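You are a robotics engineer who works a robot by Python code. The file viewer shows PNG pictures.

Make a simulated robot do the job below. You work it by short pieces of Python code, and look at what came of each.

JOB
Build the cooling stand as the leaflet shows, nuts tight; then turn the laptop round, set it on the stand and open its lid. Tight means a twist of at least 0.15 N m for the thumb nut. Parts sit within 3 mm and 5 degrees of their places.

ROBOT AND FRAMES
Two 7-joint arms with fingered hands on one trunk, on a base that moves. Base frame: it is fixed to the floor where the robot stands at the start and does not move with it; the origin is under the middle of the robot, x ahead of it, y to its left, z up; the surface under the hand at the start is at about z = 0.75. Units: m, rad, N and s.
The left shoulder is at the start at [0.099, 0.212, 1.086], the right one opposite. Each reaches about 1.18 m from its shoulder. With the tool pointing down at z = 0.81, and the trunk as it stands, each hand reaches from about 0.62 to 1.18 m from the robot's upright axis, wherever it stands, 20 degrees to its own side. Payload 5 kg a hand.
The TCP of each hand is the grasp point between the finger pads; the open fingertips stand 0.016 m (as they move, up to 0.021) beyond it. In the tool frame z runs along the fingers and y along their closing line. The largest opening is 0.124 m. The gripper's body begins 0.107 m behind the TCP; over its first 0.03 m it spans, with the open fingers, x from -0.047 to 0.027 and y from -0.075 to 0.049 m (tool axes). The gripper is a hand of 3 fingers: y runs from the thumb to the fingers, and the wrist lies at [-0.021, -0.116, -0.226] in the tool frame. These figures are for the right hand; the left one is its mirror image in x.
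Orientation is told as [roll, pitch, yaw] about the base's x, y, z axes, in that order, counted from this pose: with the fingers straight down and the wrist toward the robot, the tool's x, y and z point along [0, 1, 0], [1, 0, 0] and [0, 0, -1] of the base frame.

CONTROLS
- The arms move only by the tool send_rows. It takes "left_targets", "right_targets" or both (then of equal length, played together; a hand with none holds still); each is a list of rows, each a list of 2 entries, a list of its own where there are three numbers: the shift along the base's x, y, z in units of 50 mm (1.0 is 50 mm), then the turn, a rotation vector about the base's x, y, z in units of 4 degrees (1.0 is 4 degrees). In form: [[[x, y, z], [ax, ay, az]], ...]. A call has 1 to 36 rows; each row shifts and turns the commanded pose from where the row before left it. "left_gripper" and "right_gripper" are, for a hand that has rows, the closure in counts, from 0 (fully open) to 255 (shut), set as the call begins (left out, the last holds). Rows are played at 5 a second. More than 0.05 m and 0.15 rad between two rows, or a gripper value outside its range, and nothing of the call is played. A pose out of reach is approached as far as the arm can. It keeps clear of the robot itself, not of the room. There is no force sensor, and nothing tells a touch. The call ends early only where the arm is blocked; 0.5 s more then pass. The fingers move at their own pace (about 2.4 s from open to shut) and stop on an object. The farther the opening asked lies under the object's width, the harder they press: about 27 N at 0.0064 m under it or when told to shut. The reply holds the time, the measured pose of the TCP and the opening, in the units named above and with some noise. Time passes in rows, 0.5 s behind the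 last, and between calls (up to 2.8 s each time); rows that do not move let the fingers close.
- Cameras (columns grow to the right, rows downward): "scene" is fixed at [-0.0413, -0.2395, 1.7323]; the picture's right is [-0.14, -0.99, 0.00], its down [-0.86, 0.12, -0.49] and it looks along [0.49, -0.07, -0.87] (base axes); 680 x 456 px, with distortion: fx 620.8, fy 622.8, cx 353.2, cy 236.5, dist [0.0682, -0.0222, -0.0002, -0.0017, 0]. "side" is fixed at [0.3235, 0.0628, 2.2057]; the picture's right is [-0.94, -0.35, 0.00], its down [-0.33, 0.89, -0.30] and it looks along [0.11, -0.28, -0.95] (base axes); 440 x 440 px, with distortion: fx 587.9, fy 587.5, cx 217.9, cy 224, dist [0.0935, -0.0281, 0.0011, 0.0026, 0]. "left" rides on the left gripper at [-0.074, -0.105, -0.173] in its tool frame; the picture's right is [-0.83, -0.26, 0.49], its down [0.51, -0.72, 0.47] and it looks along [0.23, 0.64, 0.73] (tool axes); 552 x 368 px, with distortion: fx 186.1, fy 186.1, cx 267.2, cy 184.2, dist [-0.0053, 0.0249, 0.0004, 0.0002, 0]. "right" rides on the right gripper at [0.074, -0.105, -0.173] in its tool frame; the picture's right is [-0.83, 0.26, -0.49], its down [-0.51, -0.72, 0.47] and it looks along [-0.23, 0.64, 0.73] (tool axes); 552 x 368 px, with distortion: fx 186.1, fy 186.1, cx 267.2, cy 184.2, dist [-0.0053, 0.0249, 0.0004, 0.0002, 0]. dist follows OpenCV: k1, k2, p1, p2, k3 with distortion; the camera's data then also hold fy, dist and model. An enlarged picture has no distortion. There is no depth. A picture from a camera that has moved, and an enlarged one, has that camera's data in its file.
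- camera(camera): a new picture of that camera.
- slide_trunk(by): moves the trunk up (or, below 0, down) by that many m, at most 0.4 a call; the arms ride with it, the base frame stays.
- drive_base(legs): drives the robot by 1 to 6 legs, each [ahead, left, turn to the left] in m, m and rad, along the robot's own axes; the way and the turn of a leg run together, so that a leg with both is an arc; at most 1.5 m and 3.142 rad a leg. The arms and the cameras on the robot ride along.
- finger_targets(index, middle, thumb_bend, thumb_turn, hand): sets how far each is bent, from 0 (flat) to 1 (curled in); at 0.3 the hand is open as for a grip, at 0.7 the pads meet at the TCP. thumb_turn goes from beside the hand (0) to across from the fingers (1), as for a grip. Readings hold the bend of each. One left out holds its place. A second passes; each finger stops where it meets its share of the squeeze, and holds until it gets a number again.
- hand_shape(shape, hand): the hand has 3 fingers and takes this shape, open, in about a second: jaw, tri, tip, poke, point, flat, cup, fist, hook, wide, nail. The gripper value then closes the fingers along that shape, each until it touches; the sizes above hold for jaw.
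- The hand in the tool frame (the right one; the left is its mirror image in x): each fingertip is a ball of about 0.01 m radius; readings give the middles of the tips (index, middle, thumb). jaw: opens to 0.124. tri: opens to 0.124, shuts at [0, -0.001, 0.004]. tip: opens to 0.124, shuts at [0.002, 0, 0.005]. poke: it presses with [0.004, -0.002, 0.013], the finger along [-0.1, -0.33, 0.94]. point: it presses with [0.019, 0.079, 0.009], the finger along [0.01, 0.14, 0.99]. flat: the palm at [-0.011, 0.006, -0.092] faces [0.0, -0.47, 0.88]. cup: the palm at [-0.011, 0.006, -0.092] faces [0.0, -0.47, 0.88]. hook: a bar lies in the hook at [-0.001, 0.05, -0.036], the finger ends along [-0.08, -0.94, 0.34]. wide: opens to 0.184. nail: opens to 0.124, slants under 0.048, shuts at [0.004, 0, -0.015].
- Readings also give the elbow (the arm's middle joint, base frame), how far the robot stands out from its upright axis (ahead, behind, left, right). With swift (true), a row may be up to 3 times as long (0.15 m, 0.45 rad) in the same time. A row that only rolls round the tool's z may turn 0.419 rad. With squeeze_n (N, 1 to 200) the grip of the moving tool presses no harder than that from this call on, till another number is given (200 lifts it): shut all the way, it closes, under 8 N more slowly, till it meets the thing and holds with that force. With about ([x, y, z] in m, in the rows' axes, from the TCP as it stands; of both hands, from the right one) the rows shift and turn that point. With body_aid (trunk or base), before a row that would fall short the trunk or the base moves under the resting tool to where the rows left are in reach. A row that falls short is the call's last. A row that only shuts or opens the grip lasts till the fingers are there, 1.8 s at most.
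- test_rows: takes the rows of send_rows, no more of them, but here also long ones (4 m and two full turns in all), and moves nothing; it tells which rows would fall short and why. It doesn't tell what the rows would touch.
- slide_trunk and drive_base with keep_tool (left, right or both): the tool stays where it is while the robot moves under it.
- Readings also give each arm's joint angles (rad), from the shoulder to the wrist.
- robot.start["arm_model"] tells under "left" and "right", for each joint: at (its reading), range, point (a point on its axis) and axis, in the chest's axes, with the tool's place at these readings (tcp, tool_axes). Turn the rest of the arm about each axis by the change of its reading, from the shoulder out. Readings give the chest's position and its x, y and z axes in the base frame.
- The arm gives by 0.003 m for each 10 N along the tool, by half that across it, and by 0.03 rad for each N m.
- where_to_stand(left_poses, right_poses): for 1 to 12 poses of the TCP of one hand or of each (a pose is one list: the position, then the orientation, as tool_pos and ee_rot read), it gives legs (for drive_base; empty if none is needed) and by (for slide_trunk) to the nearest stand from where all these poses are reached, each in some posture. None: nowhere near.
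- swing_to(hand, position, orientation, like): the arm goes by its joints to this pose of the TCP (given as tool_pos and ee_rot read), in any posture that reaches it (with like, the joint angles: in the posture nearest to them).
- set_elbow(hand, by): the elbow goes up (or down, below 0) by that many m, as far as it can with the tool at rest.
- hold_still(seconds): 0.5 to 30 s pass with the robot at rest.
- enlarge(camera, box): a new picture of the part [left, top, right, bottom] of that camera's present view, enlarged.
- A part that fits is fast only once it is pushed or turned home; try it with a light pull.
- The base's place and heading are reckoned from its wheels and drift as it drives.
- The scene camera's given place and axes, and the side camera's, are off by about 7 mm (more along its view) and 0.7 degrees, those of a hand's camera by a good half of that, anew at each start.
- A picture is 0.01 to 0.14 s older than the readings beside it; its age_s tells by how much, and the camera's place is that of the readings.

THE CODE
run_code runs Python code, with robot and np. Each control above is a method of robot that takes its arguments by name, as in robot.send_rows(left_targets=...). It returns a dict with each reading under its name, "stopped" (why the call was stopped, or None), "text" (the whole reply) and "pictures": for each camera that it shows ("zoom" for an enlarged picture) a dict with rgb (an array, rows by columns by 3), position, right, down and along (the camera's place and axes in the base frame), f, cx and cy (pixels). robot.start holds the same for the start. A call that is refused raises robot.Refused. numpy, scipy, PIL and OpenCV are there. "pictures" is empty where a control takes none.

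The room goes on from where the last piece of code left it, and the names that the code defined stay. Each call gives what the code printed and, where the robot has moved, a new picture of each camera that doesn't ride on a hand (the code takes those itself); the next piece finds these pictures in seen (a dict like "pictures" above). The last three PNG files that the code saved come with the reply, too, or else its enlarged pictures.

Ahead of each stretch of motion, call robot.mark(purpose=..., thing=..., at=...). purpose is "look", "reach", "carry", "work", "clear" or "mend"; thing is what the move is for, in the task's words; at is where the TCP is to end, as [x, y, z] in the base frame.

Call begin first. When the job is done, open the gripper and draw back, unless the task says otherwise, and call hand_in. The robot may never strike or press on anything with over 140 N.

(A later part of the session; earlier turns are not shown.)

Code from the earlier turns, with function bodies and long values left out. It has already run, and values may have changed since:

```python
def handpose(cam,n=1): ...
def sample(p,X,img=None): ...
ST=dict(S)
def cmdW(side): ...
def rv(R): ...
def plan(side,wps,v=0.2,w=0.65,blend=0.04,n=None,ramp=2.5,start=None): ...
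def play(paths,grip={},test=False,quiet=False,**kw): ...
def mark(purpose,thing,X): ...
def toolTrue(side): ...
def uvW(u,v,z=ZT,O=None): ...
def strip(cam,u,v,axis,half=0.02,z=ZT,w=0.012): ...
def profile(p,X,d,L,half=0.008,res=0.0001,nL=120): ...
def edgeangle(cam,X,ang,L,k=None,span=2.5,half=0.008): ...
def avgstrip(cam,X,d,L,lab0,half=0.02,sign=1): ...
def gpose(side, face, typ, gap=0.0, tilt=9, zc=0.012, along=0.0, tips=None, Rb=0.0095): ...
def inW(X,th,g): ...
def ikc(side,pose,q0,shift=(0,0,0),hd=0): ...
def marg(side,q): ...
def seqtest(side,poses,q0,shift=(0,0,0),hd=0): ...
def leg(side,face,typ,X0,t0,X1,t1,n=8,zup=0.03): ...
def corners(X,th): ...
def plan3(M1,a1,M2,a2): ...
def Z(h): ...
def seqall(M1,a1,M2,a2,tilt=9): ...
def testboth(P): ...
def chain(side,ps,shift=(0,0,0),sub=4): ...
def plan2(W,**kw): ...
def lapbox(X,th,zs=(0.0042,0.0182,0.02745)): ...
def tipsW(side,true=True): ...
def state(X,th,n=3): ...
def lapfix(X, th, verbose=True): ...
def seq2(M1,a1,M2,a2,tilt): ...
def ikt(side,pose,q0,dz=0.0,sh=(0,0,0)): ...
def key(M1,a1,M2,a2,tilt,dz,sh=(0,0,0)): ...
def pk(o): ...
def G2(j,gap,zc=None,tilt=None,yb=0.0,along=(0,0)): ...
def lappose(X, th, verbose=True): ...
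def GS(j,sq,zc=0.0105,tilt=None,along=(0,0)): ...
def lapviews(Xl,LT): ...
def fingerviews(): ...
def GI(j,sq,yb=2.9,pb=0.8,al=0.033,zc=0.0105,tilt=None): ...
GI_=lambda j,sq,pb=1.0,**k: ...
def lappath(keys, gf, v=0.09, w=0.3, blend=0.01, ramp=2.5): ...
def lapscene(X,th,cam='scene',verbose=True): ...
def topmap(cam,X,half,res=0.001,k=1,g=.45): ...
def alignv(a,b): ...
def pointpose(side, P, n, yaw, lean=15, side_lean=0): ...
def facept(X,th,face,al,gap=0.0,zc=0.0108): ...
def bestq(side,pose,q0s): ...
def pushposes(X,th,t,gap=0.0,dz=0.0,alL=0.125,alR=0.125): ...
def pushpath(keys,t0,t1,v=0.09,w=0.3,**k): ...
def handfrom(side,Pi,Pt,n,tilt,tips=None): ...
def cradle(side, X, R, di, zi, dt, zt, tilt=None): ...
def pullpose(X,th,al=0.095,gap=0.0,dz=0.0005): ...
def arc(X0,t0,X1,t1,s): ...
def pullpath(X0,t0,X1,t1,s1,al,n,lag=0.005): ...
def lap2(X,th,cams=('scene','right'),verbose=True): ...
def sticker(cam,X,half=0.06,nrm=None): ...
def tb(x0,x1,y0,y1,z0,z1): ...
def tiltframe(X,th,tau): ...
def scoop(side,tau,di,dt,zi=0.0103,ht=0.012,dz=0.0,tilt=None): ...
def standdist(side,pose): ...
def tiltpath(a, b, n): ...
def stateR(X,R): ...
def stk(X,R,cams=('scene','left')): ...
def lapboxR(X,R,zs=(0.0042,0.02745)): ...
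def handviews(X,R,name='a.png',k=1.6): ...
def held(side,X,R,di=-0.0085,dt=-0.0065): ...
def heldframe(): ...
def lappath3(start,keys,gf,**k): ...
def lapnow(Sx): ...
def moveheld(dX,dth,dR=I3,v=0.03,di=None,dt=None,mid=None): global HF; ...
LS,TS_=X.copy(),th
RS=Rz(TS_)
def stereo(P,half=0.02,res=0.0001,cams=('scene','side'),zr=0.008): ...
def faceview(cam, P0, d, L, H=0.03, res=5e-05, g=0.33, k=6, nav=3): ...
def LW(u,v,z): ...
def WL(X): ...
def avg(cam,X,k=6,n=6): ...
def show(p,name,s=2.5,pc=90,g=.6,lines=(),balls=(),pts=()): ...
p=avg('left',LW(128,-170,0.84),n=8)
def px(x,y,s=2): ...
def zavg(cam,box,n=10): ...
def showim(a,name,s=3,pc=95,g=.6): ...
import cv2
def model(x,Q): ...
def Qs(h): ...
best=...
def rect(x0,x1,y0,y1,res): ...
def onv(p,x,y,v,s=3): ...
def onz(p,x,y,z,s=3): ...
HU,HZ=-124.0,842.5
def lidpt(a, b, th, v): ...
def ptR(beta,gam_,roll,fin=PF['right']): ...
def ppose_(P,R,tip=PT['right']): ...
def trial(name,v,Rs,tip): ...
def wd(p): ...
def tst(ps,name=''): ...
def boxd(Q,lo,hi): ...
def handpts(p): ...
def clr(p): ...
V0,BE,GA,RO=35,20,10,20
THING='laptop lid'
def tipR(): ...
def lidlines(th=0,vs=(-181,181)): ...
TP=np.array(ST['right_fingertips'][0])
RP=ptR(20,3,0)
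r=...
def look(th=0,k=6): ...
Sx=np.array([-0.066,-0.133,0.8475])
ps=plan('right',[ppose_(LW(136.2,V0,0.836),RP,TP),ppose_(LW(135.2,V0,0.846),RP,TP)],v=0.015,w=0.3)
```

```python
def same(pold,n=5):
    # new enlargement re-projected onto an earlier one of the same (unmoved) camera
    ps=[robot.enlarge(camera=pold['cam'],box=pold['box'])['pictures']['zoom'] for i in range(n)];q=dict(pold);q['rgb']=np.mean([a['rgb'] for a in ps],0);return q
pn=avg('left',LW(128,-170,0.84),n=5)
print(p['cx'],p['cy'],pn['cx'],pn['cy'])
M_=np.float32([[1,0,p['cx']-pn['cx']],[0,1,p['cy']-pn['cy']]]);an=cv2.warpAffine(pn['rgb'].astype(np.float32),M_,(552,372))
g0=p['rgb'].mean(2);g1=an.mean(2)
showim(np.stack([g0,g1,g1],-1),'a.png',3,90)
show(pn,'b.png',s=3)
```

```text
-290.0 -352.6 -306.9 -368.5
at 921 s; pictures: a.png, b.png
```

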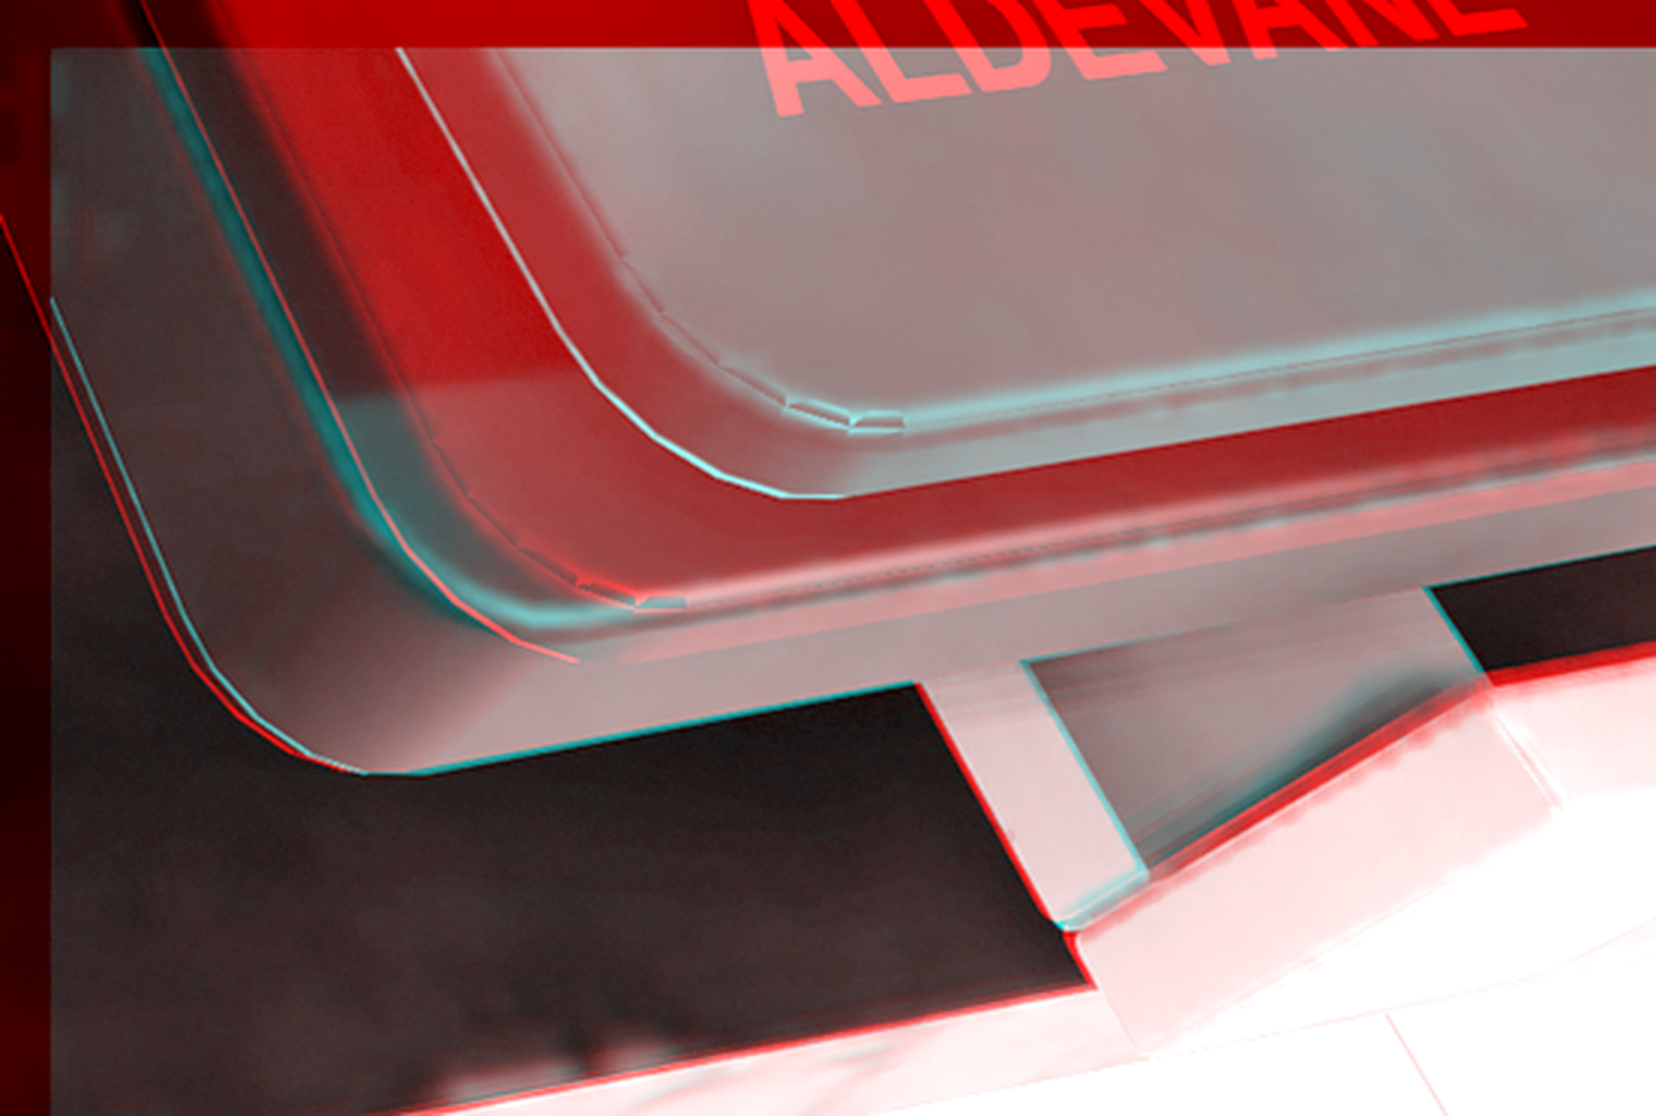

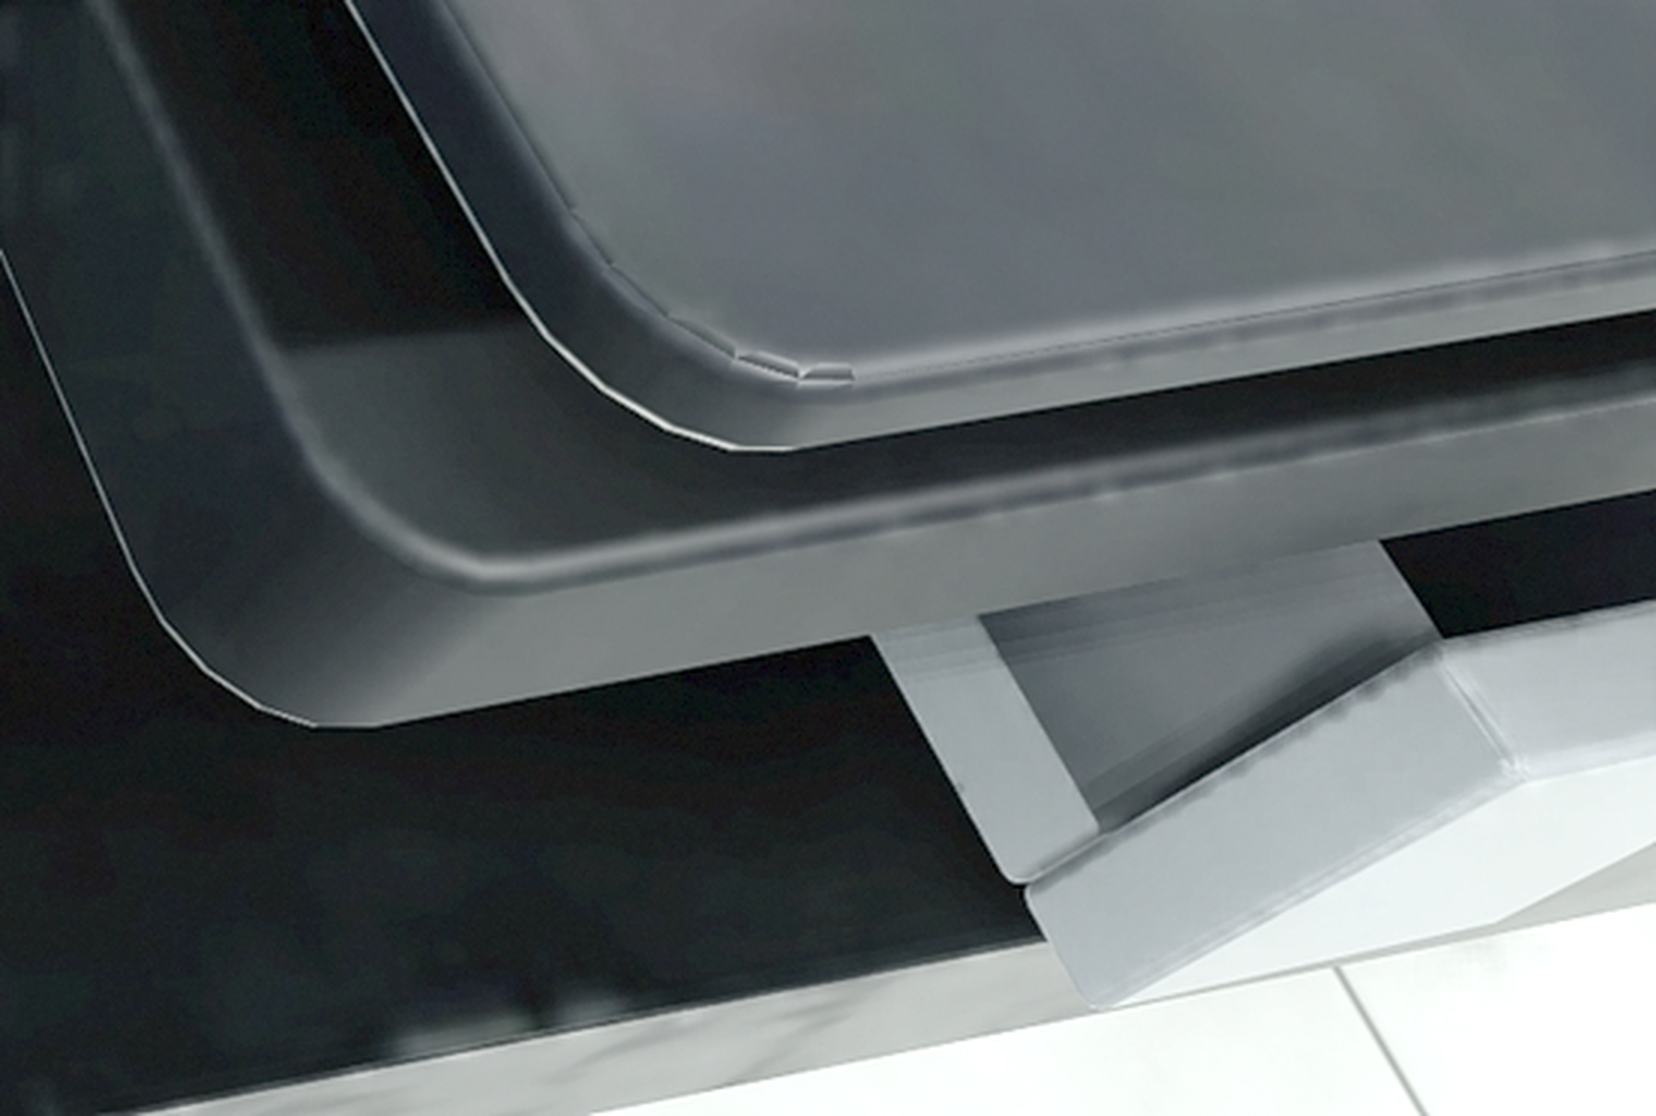

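```python
TP=np.array([0.0185,0.078,0.0005])
rollf=lambda t:np.interp(t,[3,6,10,20,32,45,57,70,80,90,100,112],[0,3,10,26,38,42,42,38,30,22,14,8])
arc=lambda t,a=247:ppose_(lidpt(a,-10.5,t,V0),ptR(20,3,rollf(t)),TP)
ps=plan('right',[ppose_(LW(133.5,V0,0.8535),RP,TP),ppose_(LW(127,V0,0.862),ptR(20,3,4),TP),arc(10)],v=0.03,w=0.3,blend=0.004,ramp=1.5)[:-1]
ts=10+np.cumsum([0,2,2.8,3.5,4,4,4,4,4,4,4,3.5,2.8,1.6,0.8]);ps+=[arc(t) for t in ts];print(len(ps),ts[-1])
print([WL(a+b@TP).round(0).tolist() for a,b in ps[:10]])
r=testboth({'right':ps});print(r['text'][:100])
if 'every row' in r['text']:
    mark('work',THING,ps[-1][0]);play({'right':ps})
    handpose('right');handpose('left');B=tipR();q=WL(B);print('tip',q.round(1),'a',np.hypot(q[0]-HU,q[2]-HZ).round(1),'ang',np.degrees(np.arctan2(q[2]-HZ,q[0]-HU)).round(1),ST['right_fingertips'][0])
    show(avg('left',LW(128,-170,0.84),n=4),'a.png',s=3)
    show(avg('left',LW(20,-150,0.9),1.5,n=3),'b.png',s=2.5,lines=lidlines(ts[-1]),balls=[(B,0.0095)])
    show(avg('right',B,2,n=3),'c.png',s=2.2,lines=lidlines(ts[-1]),balls=[(B,0.0095)])
```

```text
20 54.99999999999999
[[135.0, 35.0, 849.0], [133.0, 35.0, 854.0], [129.0, 35.0, 860.0], [125.0, 35.0, 866.0], [122.0, 35.0, 872.0], [121.0, 35.0, 875.0], [120.0, 35.0, 884.0], [117.0, 35.0, 895.0], [114.0, 35.0, 910.0], [109.0, 35.0, 927.0]]
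every row is in reach
right fingertips at the last pose, as now bent (base frame): [[0.371, -0.234, 
t 928.0
right W [-66.4 -37.1 977. ] rpy [ 78.4 -40.6  -5.5] err [-2.1 -1.8  2.8] [0.08 0.24 0.06] w 0.0002 q [1.473, 1.152, -1.897, 2.105, 1.333, 0.853, 0.515]
tip [  27.3   35.4 1040.8] a 249.4 ang 52.7 [0.0194, 0.0778, 0.0006]
at 931 s; pictures: scene, side, a.png, b.png, c.png
```

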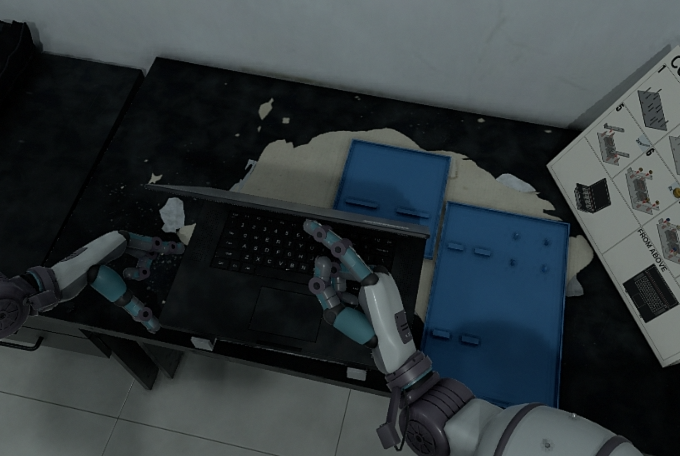

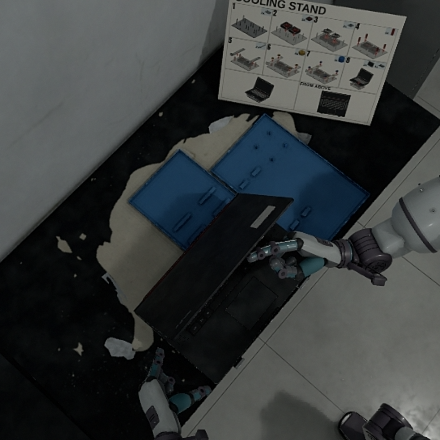

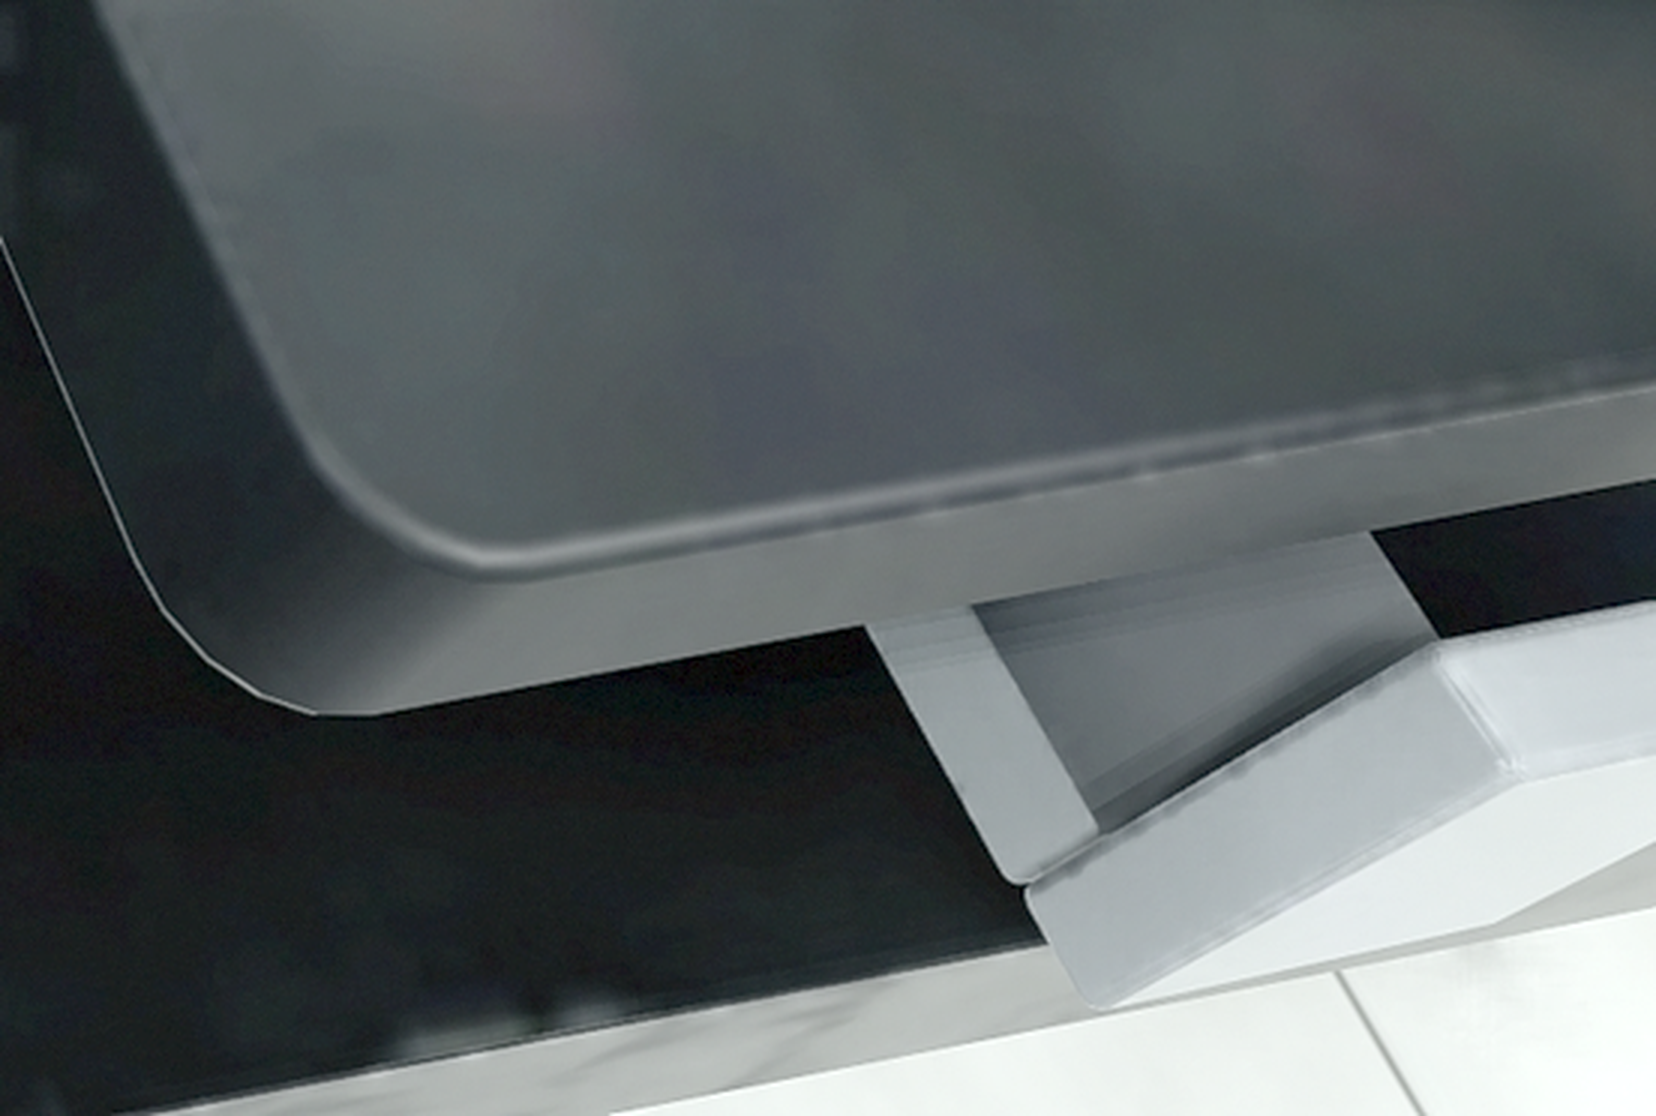

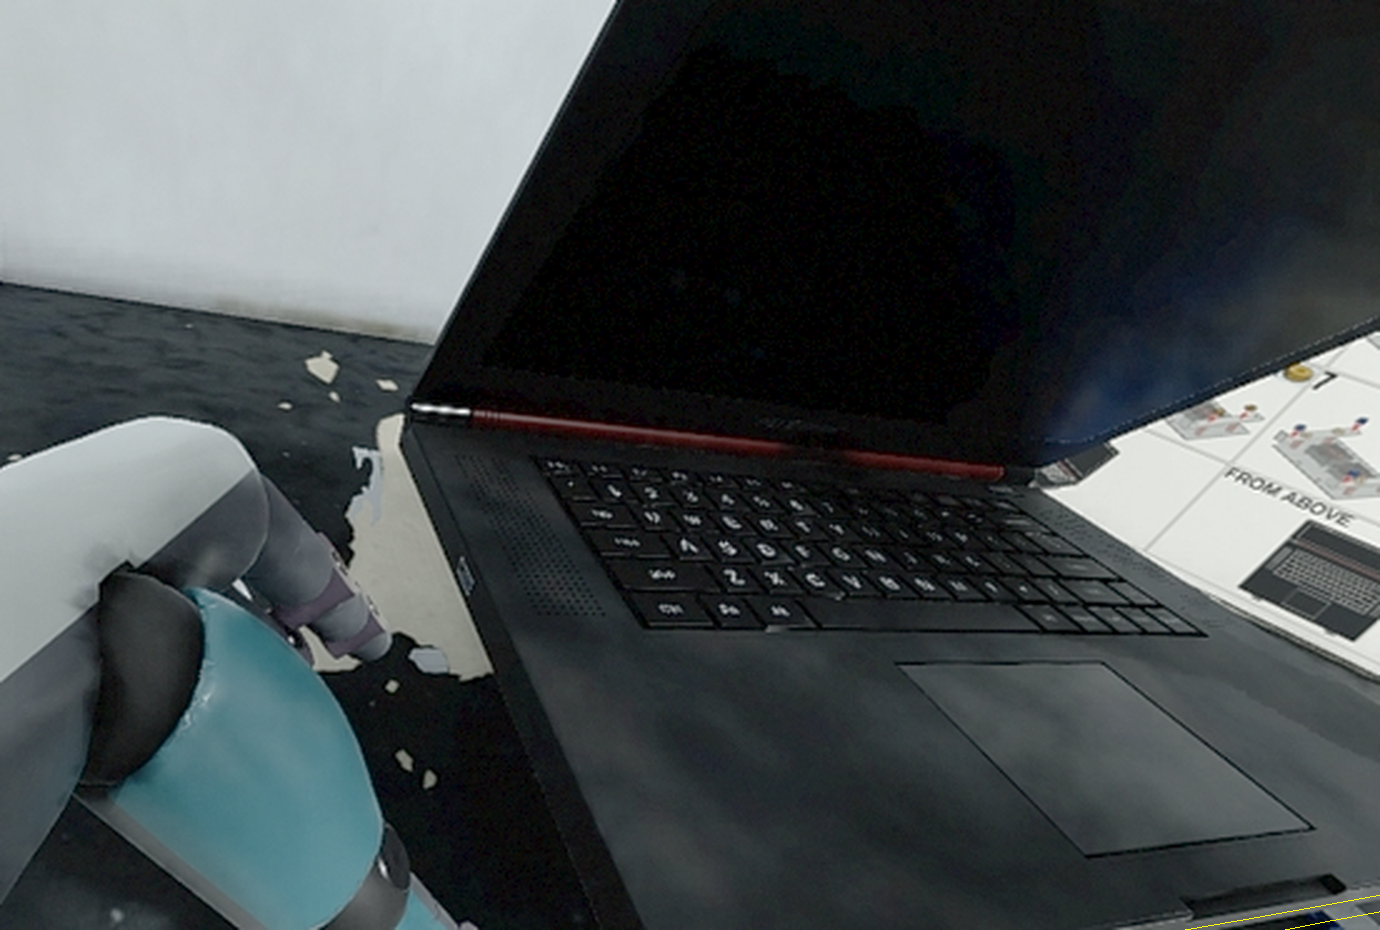

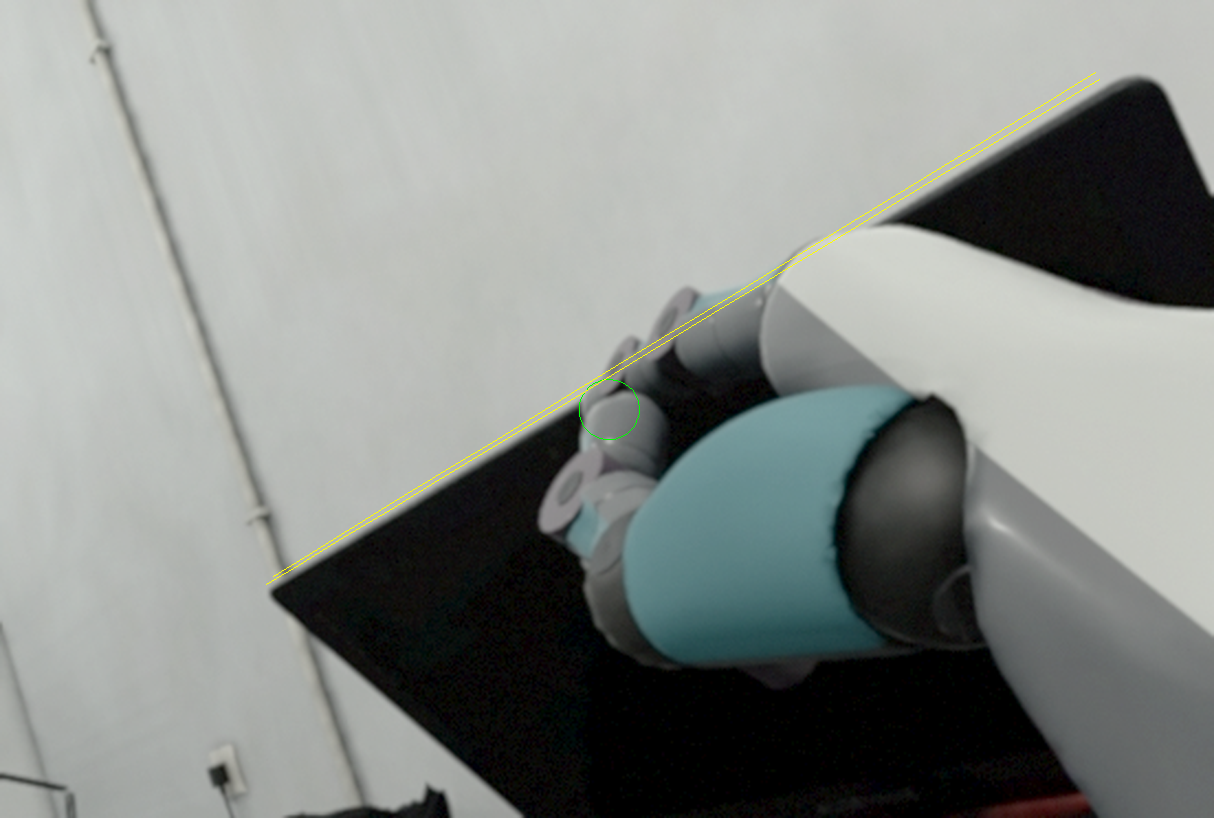

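```python
def edgeprof(p,u0,u1,vs,z,res=0.05):
    us=np.arange(u0,u1,res);G=np.array([[LW(u,v,z) for u in us] for v in vs]) if False else np.array([LS[0],LS[1],z])+(us[None,:,None]*RS[:,0]+np.array(vs)[:,None,None]*RS[:,1])*0.001
    im=sample(p,G).mean((0,2));return us,im
def edgeu(p,u0,u1,vs,z,sign):
    from scipy.ndimage import gaussian_filter1d
    us,im=edgeprof(p,u0,u1,vs,z);d=sign*gaussian_filter1d(im,2,order=1);return round(us[np.argmax(d)],2)
def leftgap(q):
    b=edgeu(q,124,133,np.linspace(-175,-160,12),0.823,-1);l=edgeu(q,131,137.5,np.linspace(-130,-122,8),0.8323,1);return b,l,round(l-b,2)
q=avg('left',LW(128,-170,0.84),n=4)
print(leftgap(p),leftgap(pn),leftgap(q))
ps1=avg('scene',LW(120,0,0.84),2.4,n=6);show(ps1,'a.png',s=2.4,pc=85,lines=lidlines(55)[2:])
ps2=avg('scene',B,5,n=4);show(ps2,'b.png',s=1.6,lines=lidlines(55),balls=[(B,0.0095)])
ps3=avg('side',B,5,n=4);show(ps3,'c.png',s=2,lines=lidlines(55),balls=[(B,0.0095)])
```

```text
(np.float64(128.4), np.float64(134.8), np.float64(6.4)) (np.float64(126.55), np.float64(133.35), np.float64(6.8)) (np.float64(126.05), np.float64(133.5), np.float64(7.45))
at 936 s; pictures: a.png, b.png, c.png
```

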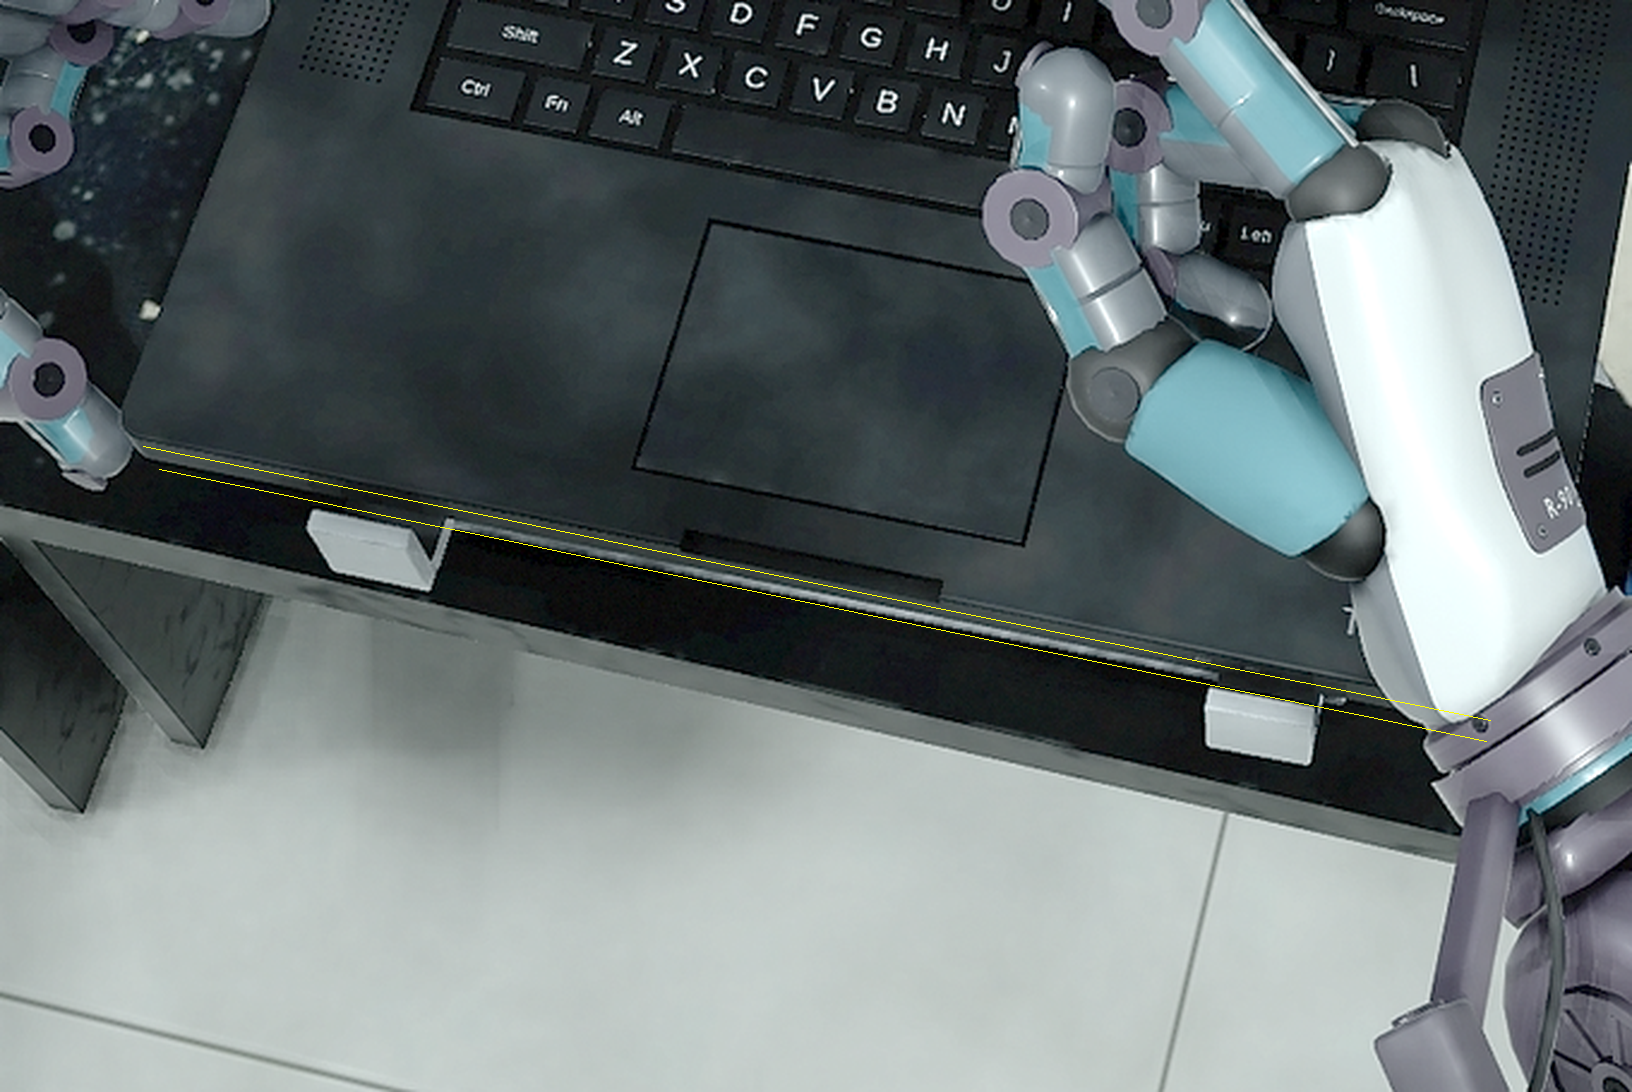

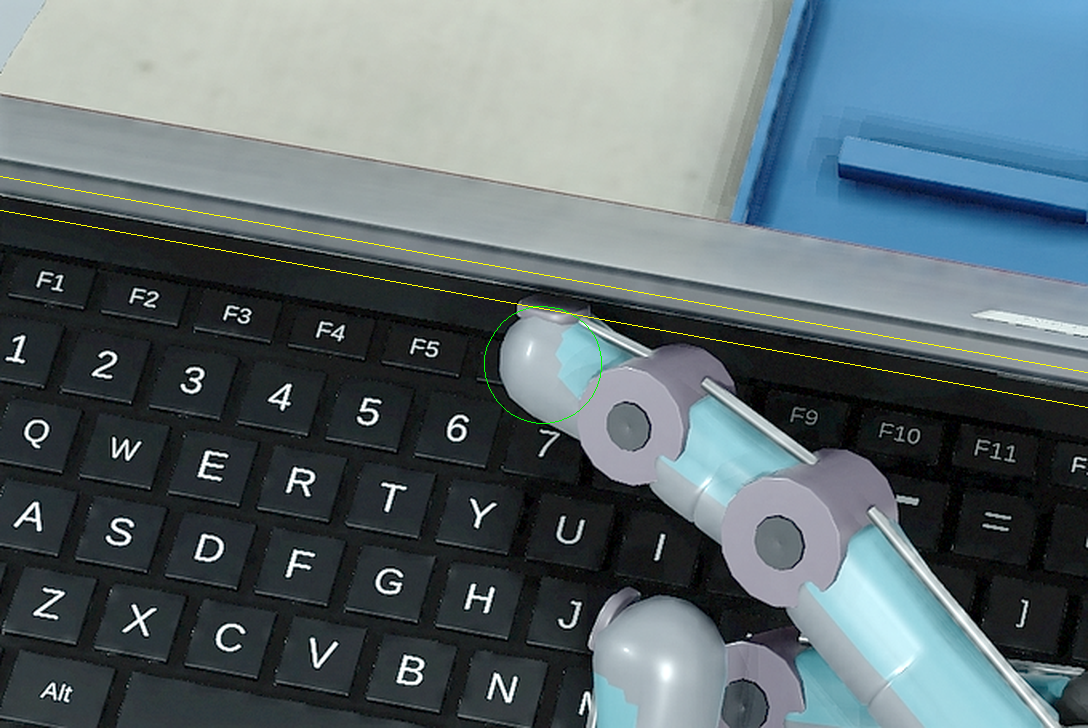

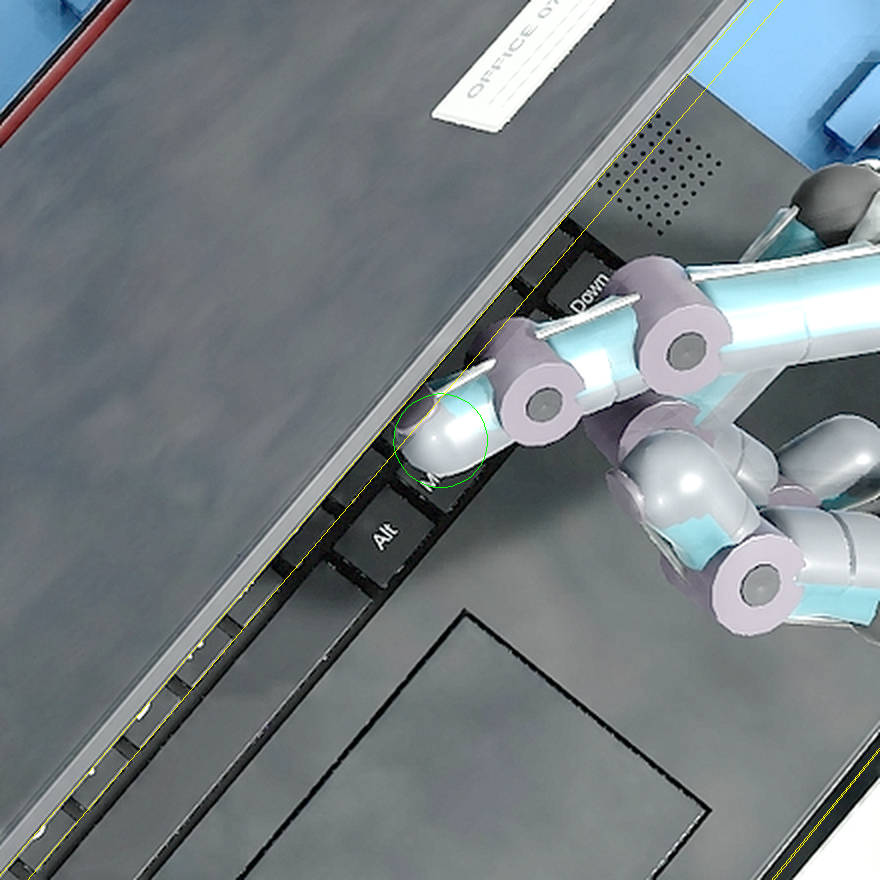

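```python
from scipy.ndimage import gaussian_filter1d
# leaflet: touchpad lines and lip lines
def lprof(x0,x1,y0,y1,ax):
    im=rect(x0,x1,y0,y1,0.1).mean(2)
    return (np.arange(y1,y0,-0.1)[:im.shape[0]],im.mean(1)) if ax==0 else (np.arange(x0,x1,0.1)[:im.shape[1]],im.mean(0))
x=best.x
def cen(t,f,sg):
    f=sg*f;f=f-(f.max()+np.median(f))/2;w=np.clip(f,0,None);return round((t*w).sum()/w.sum(),2)
print('pad front',cen(*lprof(-40,40,10,26,0),1),'rear',cen(*lprof(-40,40,88,101,0),1),'left',cen(*lprof(-60,-44,30,80,1),1),'right',cen(*lprof(44,60,30,80,1),1))
for a,b in((-128,-110),(110,128)): print('lip in',cen(*lprof(a,b,-8.3,-1.5,0),-1),'out',cen(*lprof(a,b,-14.5,-8.3,0),-1))
print('lip sides',[cen(*lprof(a,a+9,-10.5,-3.5,1),-1) for a in(-137,-110,101,129)])
def vprof(p,v0,v1,us,z,res=0.05):
    vs=np.arange(v0,v1,res);G=np.array([LS[0],LS[1],z])+(np.array(us)[:,None,None]*RS[:,0]+vs[None,:,None]*RS[:,1])*0.001
    return vs,sample(p,G).mean((0,2))
def edgev(p,v0,v1,us,z,sign):
    vs,im=vprof(p,v0,v1,us,z);d=sign*gaussian_filter1d(im,3,order=1);return round(vs[np.argmax(d)],2)
def basepose(cam,n=5):
    a=avg(cam,LW(105,0,0.84),6 if cam=='side' else 5,n);out={}
    out['padF']=[cen(*edgeprof(a,103,116,np.linspace(v-10,v+10,15),0.8402),-1) for v in(-35,35)]
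    out['padL']=cen(*vprof(a,-59,-45,np.linspace(70,100,20),0.8402),-1);out['padR']=cen(*vprof(a,45,59,np.linspace(90,104,20),0.8402),-1)
    for nm,v in(('L',-120),('R',120)):
        b=avg(cam,LW(133,v,0.83),6,n)
        out['lip'+nm]=edgeu(b,130,137,np.linspace(v-9,v+9,15),0.8305,1),edgev(b,v-19,v-10,np.linspace(135.3,137.3,5),0.8305,1),edgev(b,v+10,v+19,np.linspace(135.3,137.3,5),0.8305,-1)
    print(cam,{k:np.round(v,2).tolist() for k,v in out.items()});return out
for c in('side','scene'): basepose(c)
handpose('left');print(leftgap(avg('left',LW(128,-170,0.84),n=4)))
show(avg('left',LW(-124,-191,0.838),6,n=5),'a.png',s=2.5,pc=60,pts=[LW(-124,-191.6,0.838),LW(-124,-191.6,0.8425),LW(-130,-191.6,0.823)])
show(avg('side',LW(133,-120,0.83),6,n=5),'b.png',s=2)
```

```text
pad front 18.13 rear 94.55 left -52.24 right 52.3
lip in -5.26 out -10.9
lip in -5.9 out -11.6
lip sides [np.float64(-132.48), np.float64(-105.48), np.float64(105.76), np.float64(133.02)]
side {'padF': [107.74, 107.34], 'padL': -52.46, 'padR': 53.28, 'lipL': [133.35, -133.65, -106.9], 'lipR': [131.85, 109.25, 130.5]}
scene {'padF': [108.0, 107.7], 'padL': -52.21, 'padR': 53.57, 'lipL': [133.25, -134.35, -106.75], 'lipR': [131.8, 108.55, 137.0]}
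(np.float64(125.95), np.float64(133.4), np.float64(7.45))
at 941 s; pictures: a.png, b.png
```

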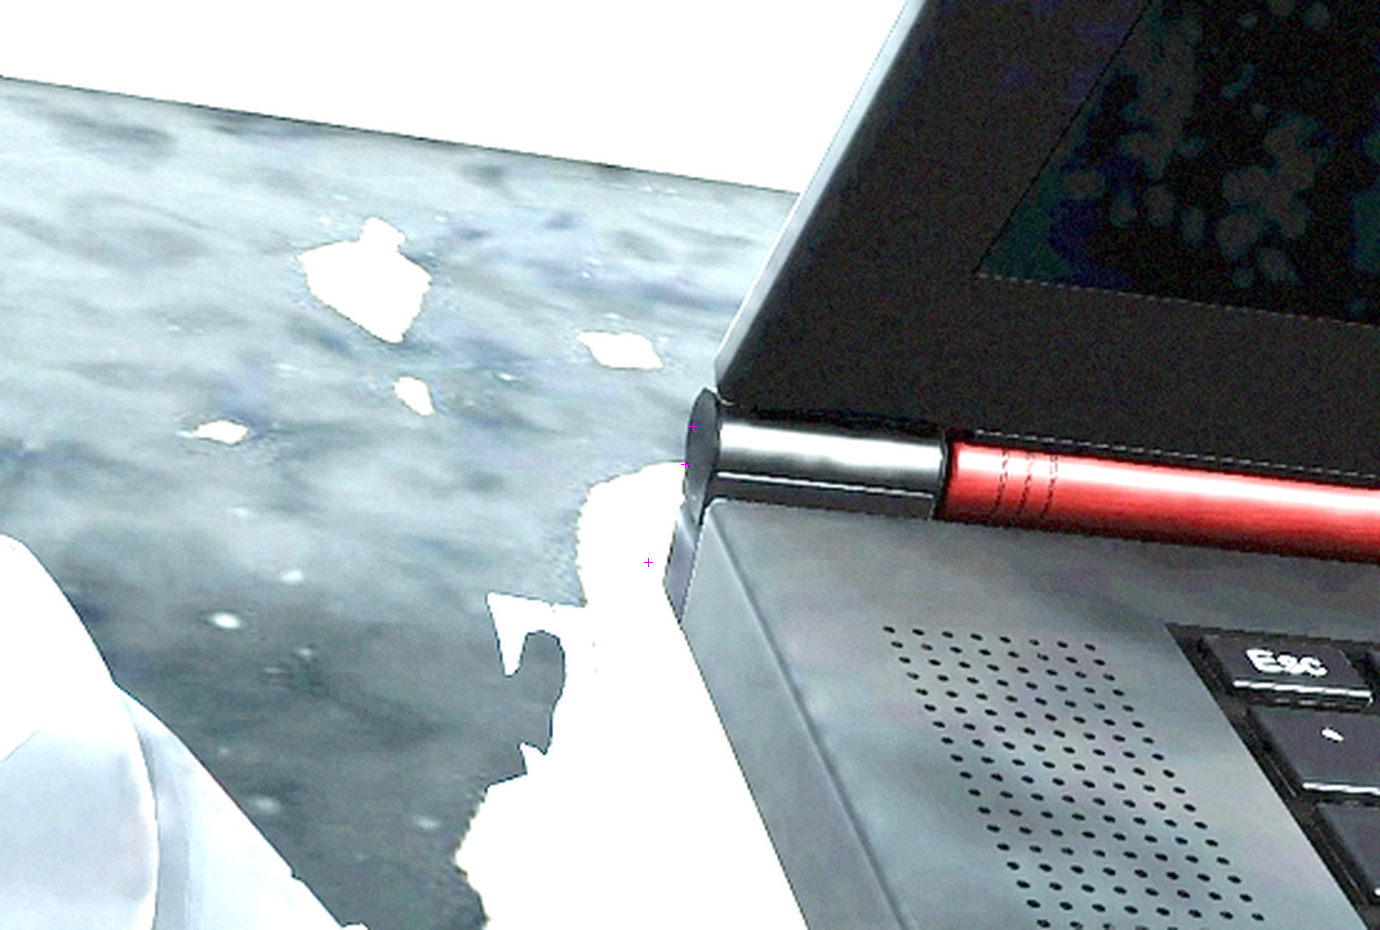

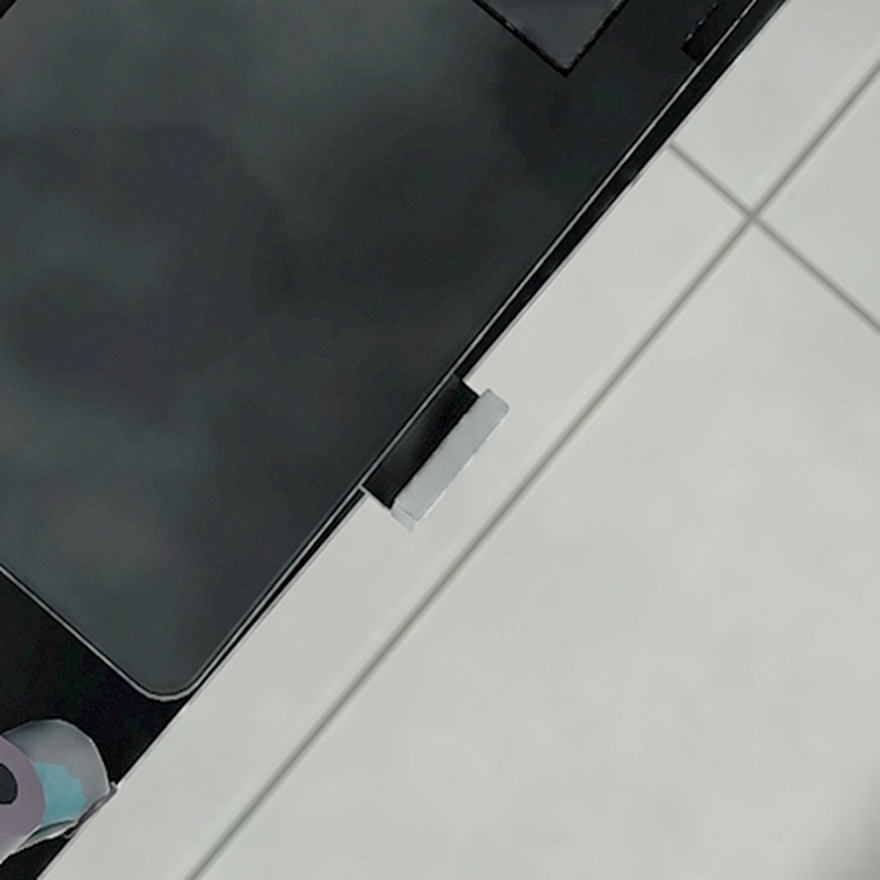

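```python
HU,HZ=-125.2,840.3
c=cmdW('right');q=WL(c[0]+c[1]@TP);r0=np.hypot(q[0]-HU,q[2]-HZ);t0=np.degrees(np.arctan2(q[2]-HZ,q[0]-HU))+np.degrees(9/r0);print(r0,t0)
rollf=lambda t:np.interp(t,[55,70,80,90,100,112],[42,34,26,18,10,4])
def arc(t,a): return ppose_(lidpt(a,-9,t,V0),ptR(20,3,rollf(t)),TP)
ts=t0+np.cumsum([0.7,1.8,2.8,3.5,4,4,4,4,3.7,3,2,0.9]);As=np.interp(ts,[t0,t0+14],[r0,242.5])
ps=[arc(t,a) for t,a in zip(ts,As)];print(ts[-1])
r=testboth({'right':ps+[arc(t,242.5) for t in(95,100,105,110)]});print(r['text'][:100])
def lidlines(th=0,vs=(-181,181)):
    L=[np.array([lidpt(254,b,th,v) for v in np.linspace(*vs,12)]) for b in(1.5,7)]
    return L+[np.array([lidpt(a,1.5,th,v) for a in np.linspace(6,245,12)]) for v in(-191,192)]
if 'every row' in r['text']:
    mark('work',THING,ps[-1][0]);play({'right':ps})
    handpose('right');handpose('left');B=tipR();q=WL(B);print('tip',q.round(1),'a',np.hypot(q[0]-HU,q[2]-HZ).round(1),'ang',np.degrees(np.arctan2(q[2]-HZ,q[0]-HU)).round(1),ST['right_fingertips'][0])
    print(leftgap(avg('left',LW(128,-170,0.84),n=4)))
    for c_ in('side','scene'): basepose(c_,3)
    show(avg('side',B,5,n=3),'a.png',s=2,lines=lidlines(ts[-1]),balls=[(B,0.0095)])
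    show(avg('scene',B,5,n=3),'b.png',s=1.6,lines=lidlines(ts[-1]),balls=[(B,0.0095)])
```

```text
249.6997075556136 54.71914920644843
89.11914920644843
every row is in reach
right fingertips at the last pose, as now bent (base frame): [[0.586, -0.309, 
t 946.1
right W [  52.9  -25.2 1043.6] rpy [ 83.8 -17.8  -9.2] err [-0.9 -1.   2.6] [0.21 0.26 0.25] w 0.0002 q [1.632, 1.096, -1.791, 2.054, 1.738, 0.555, 0.728]
tip [-112.1   34.9 1085.2] a 245.3 ang 86.9 [0.0194, 0.0778, 0.0006]
(np.float64(125.6), np.float64(133.4), np.float64(7.8))
side {'padF': [107.33, 106.91], 'padL': -52.47, 'padR': 53.39, 'lipL': [133.3, -133.65, -106.9], 'lipR': [131.75, 109.3, 136.05]}
scene {'padF': [107.5, 107.21], 'padL': -52.16, 'padR': 53.66, 'lipL': [133.2, -134.35, -106.75], 'lipR': [131.75, 108.55, 136.95]}
at 949 s; pictures: scene, side, a.png, b.png
```

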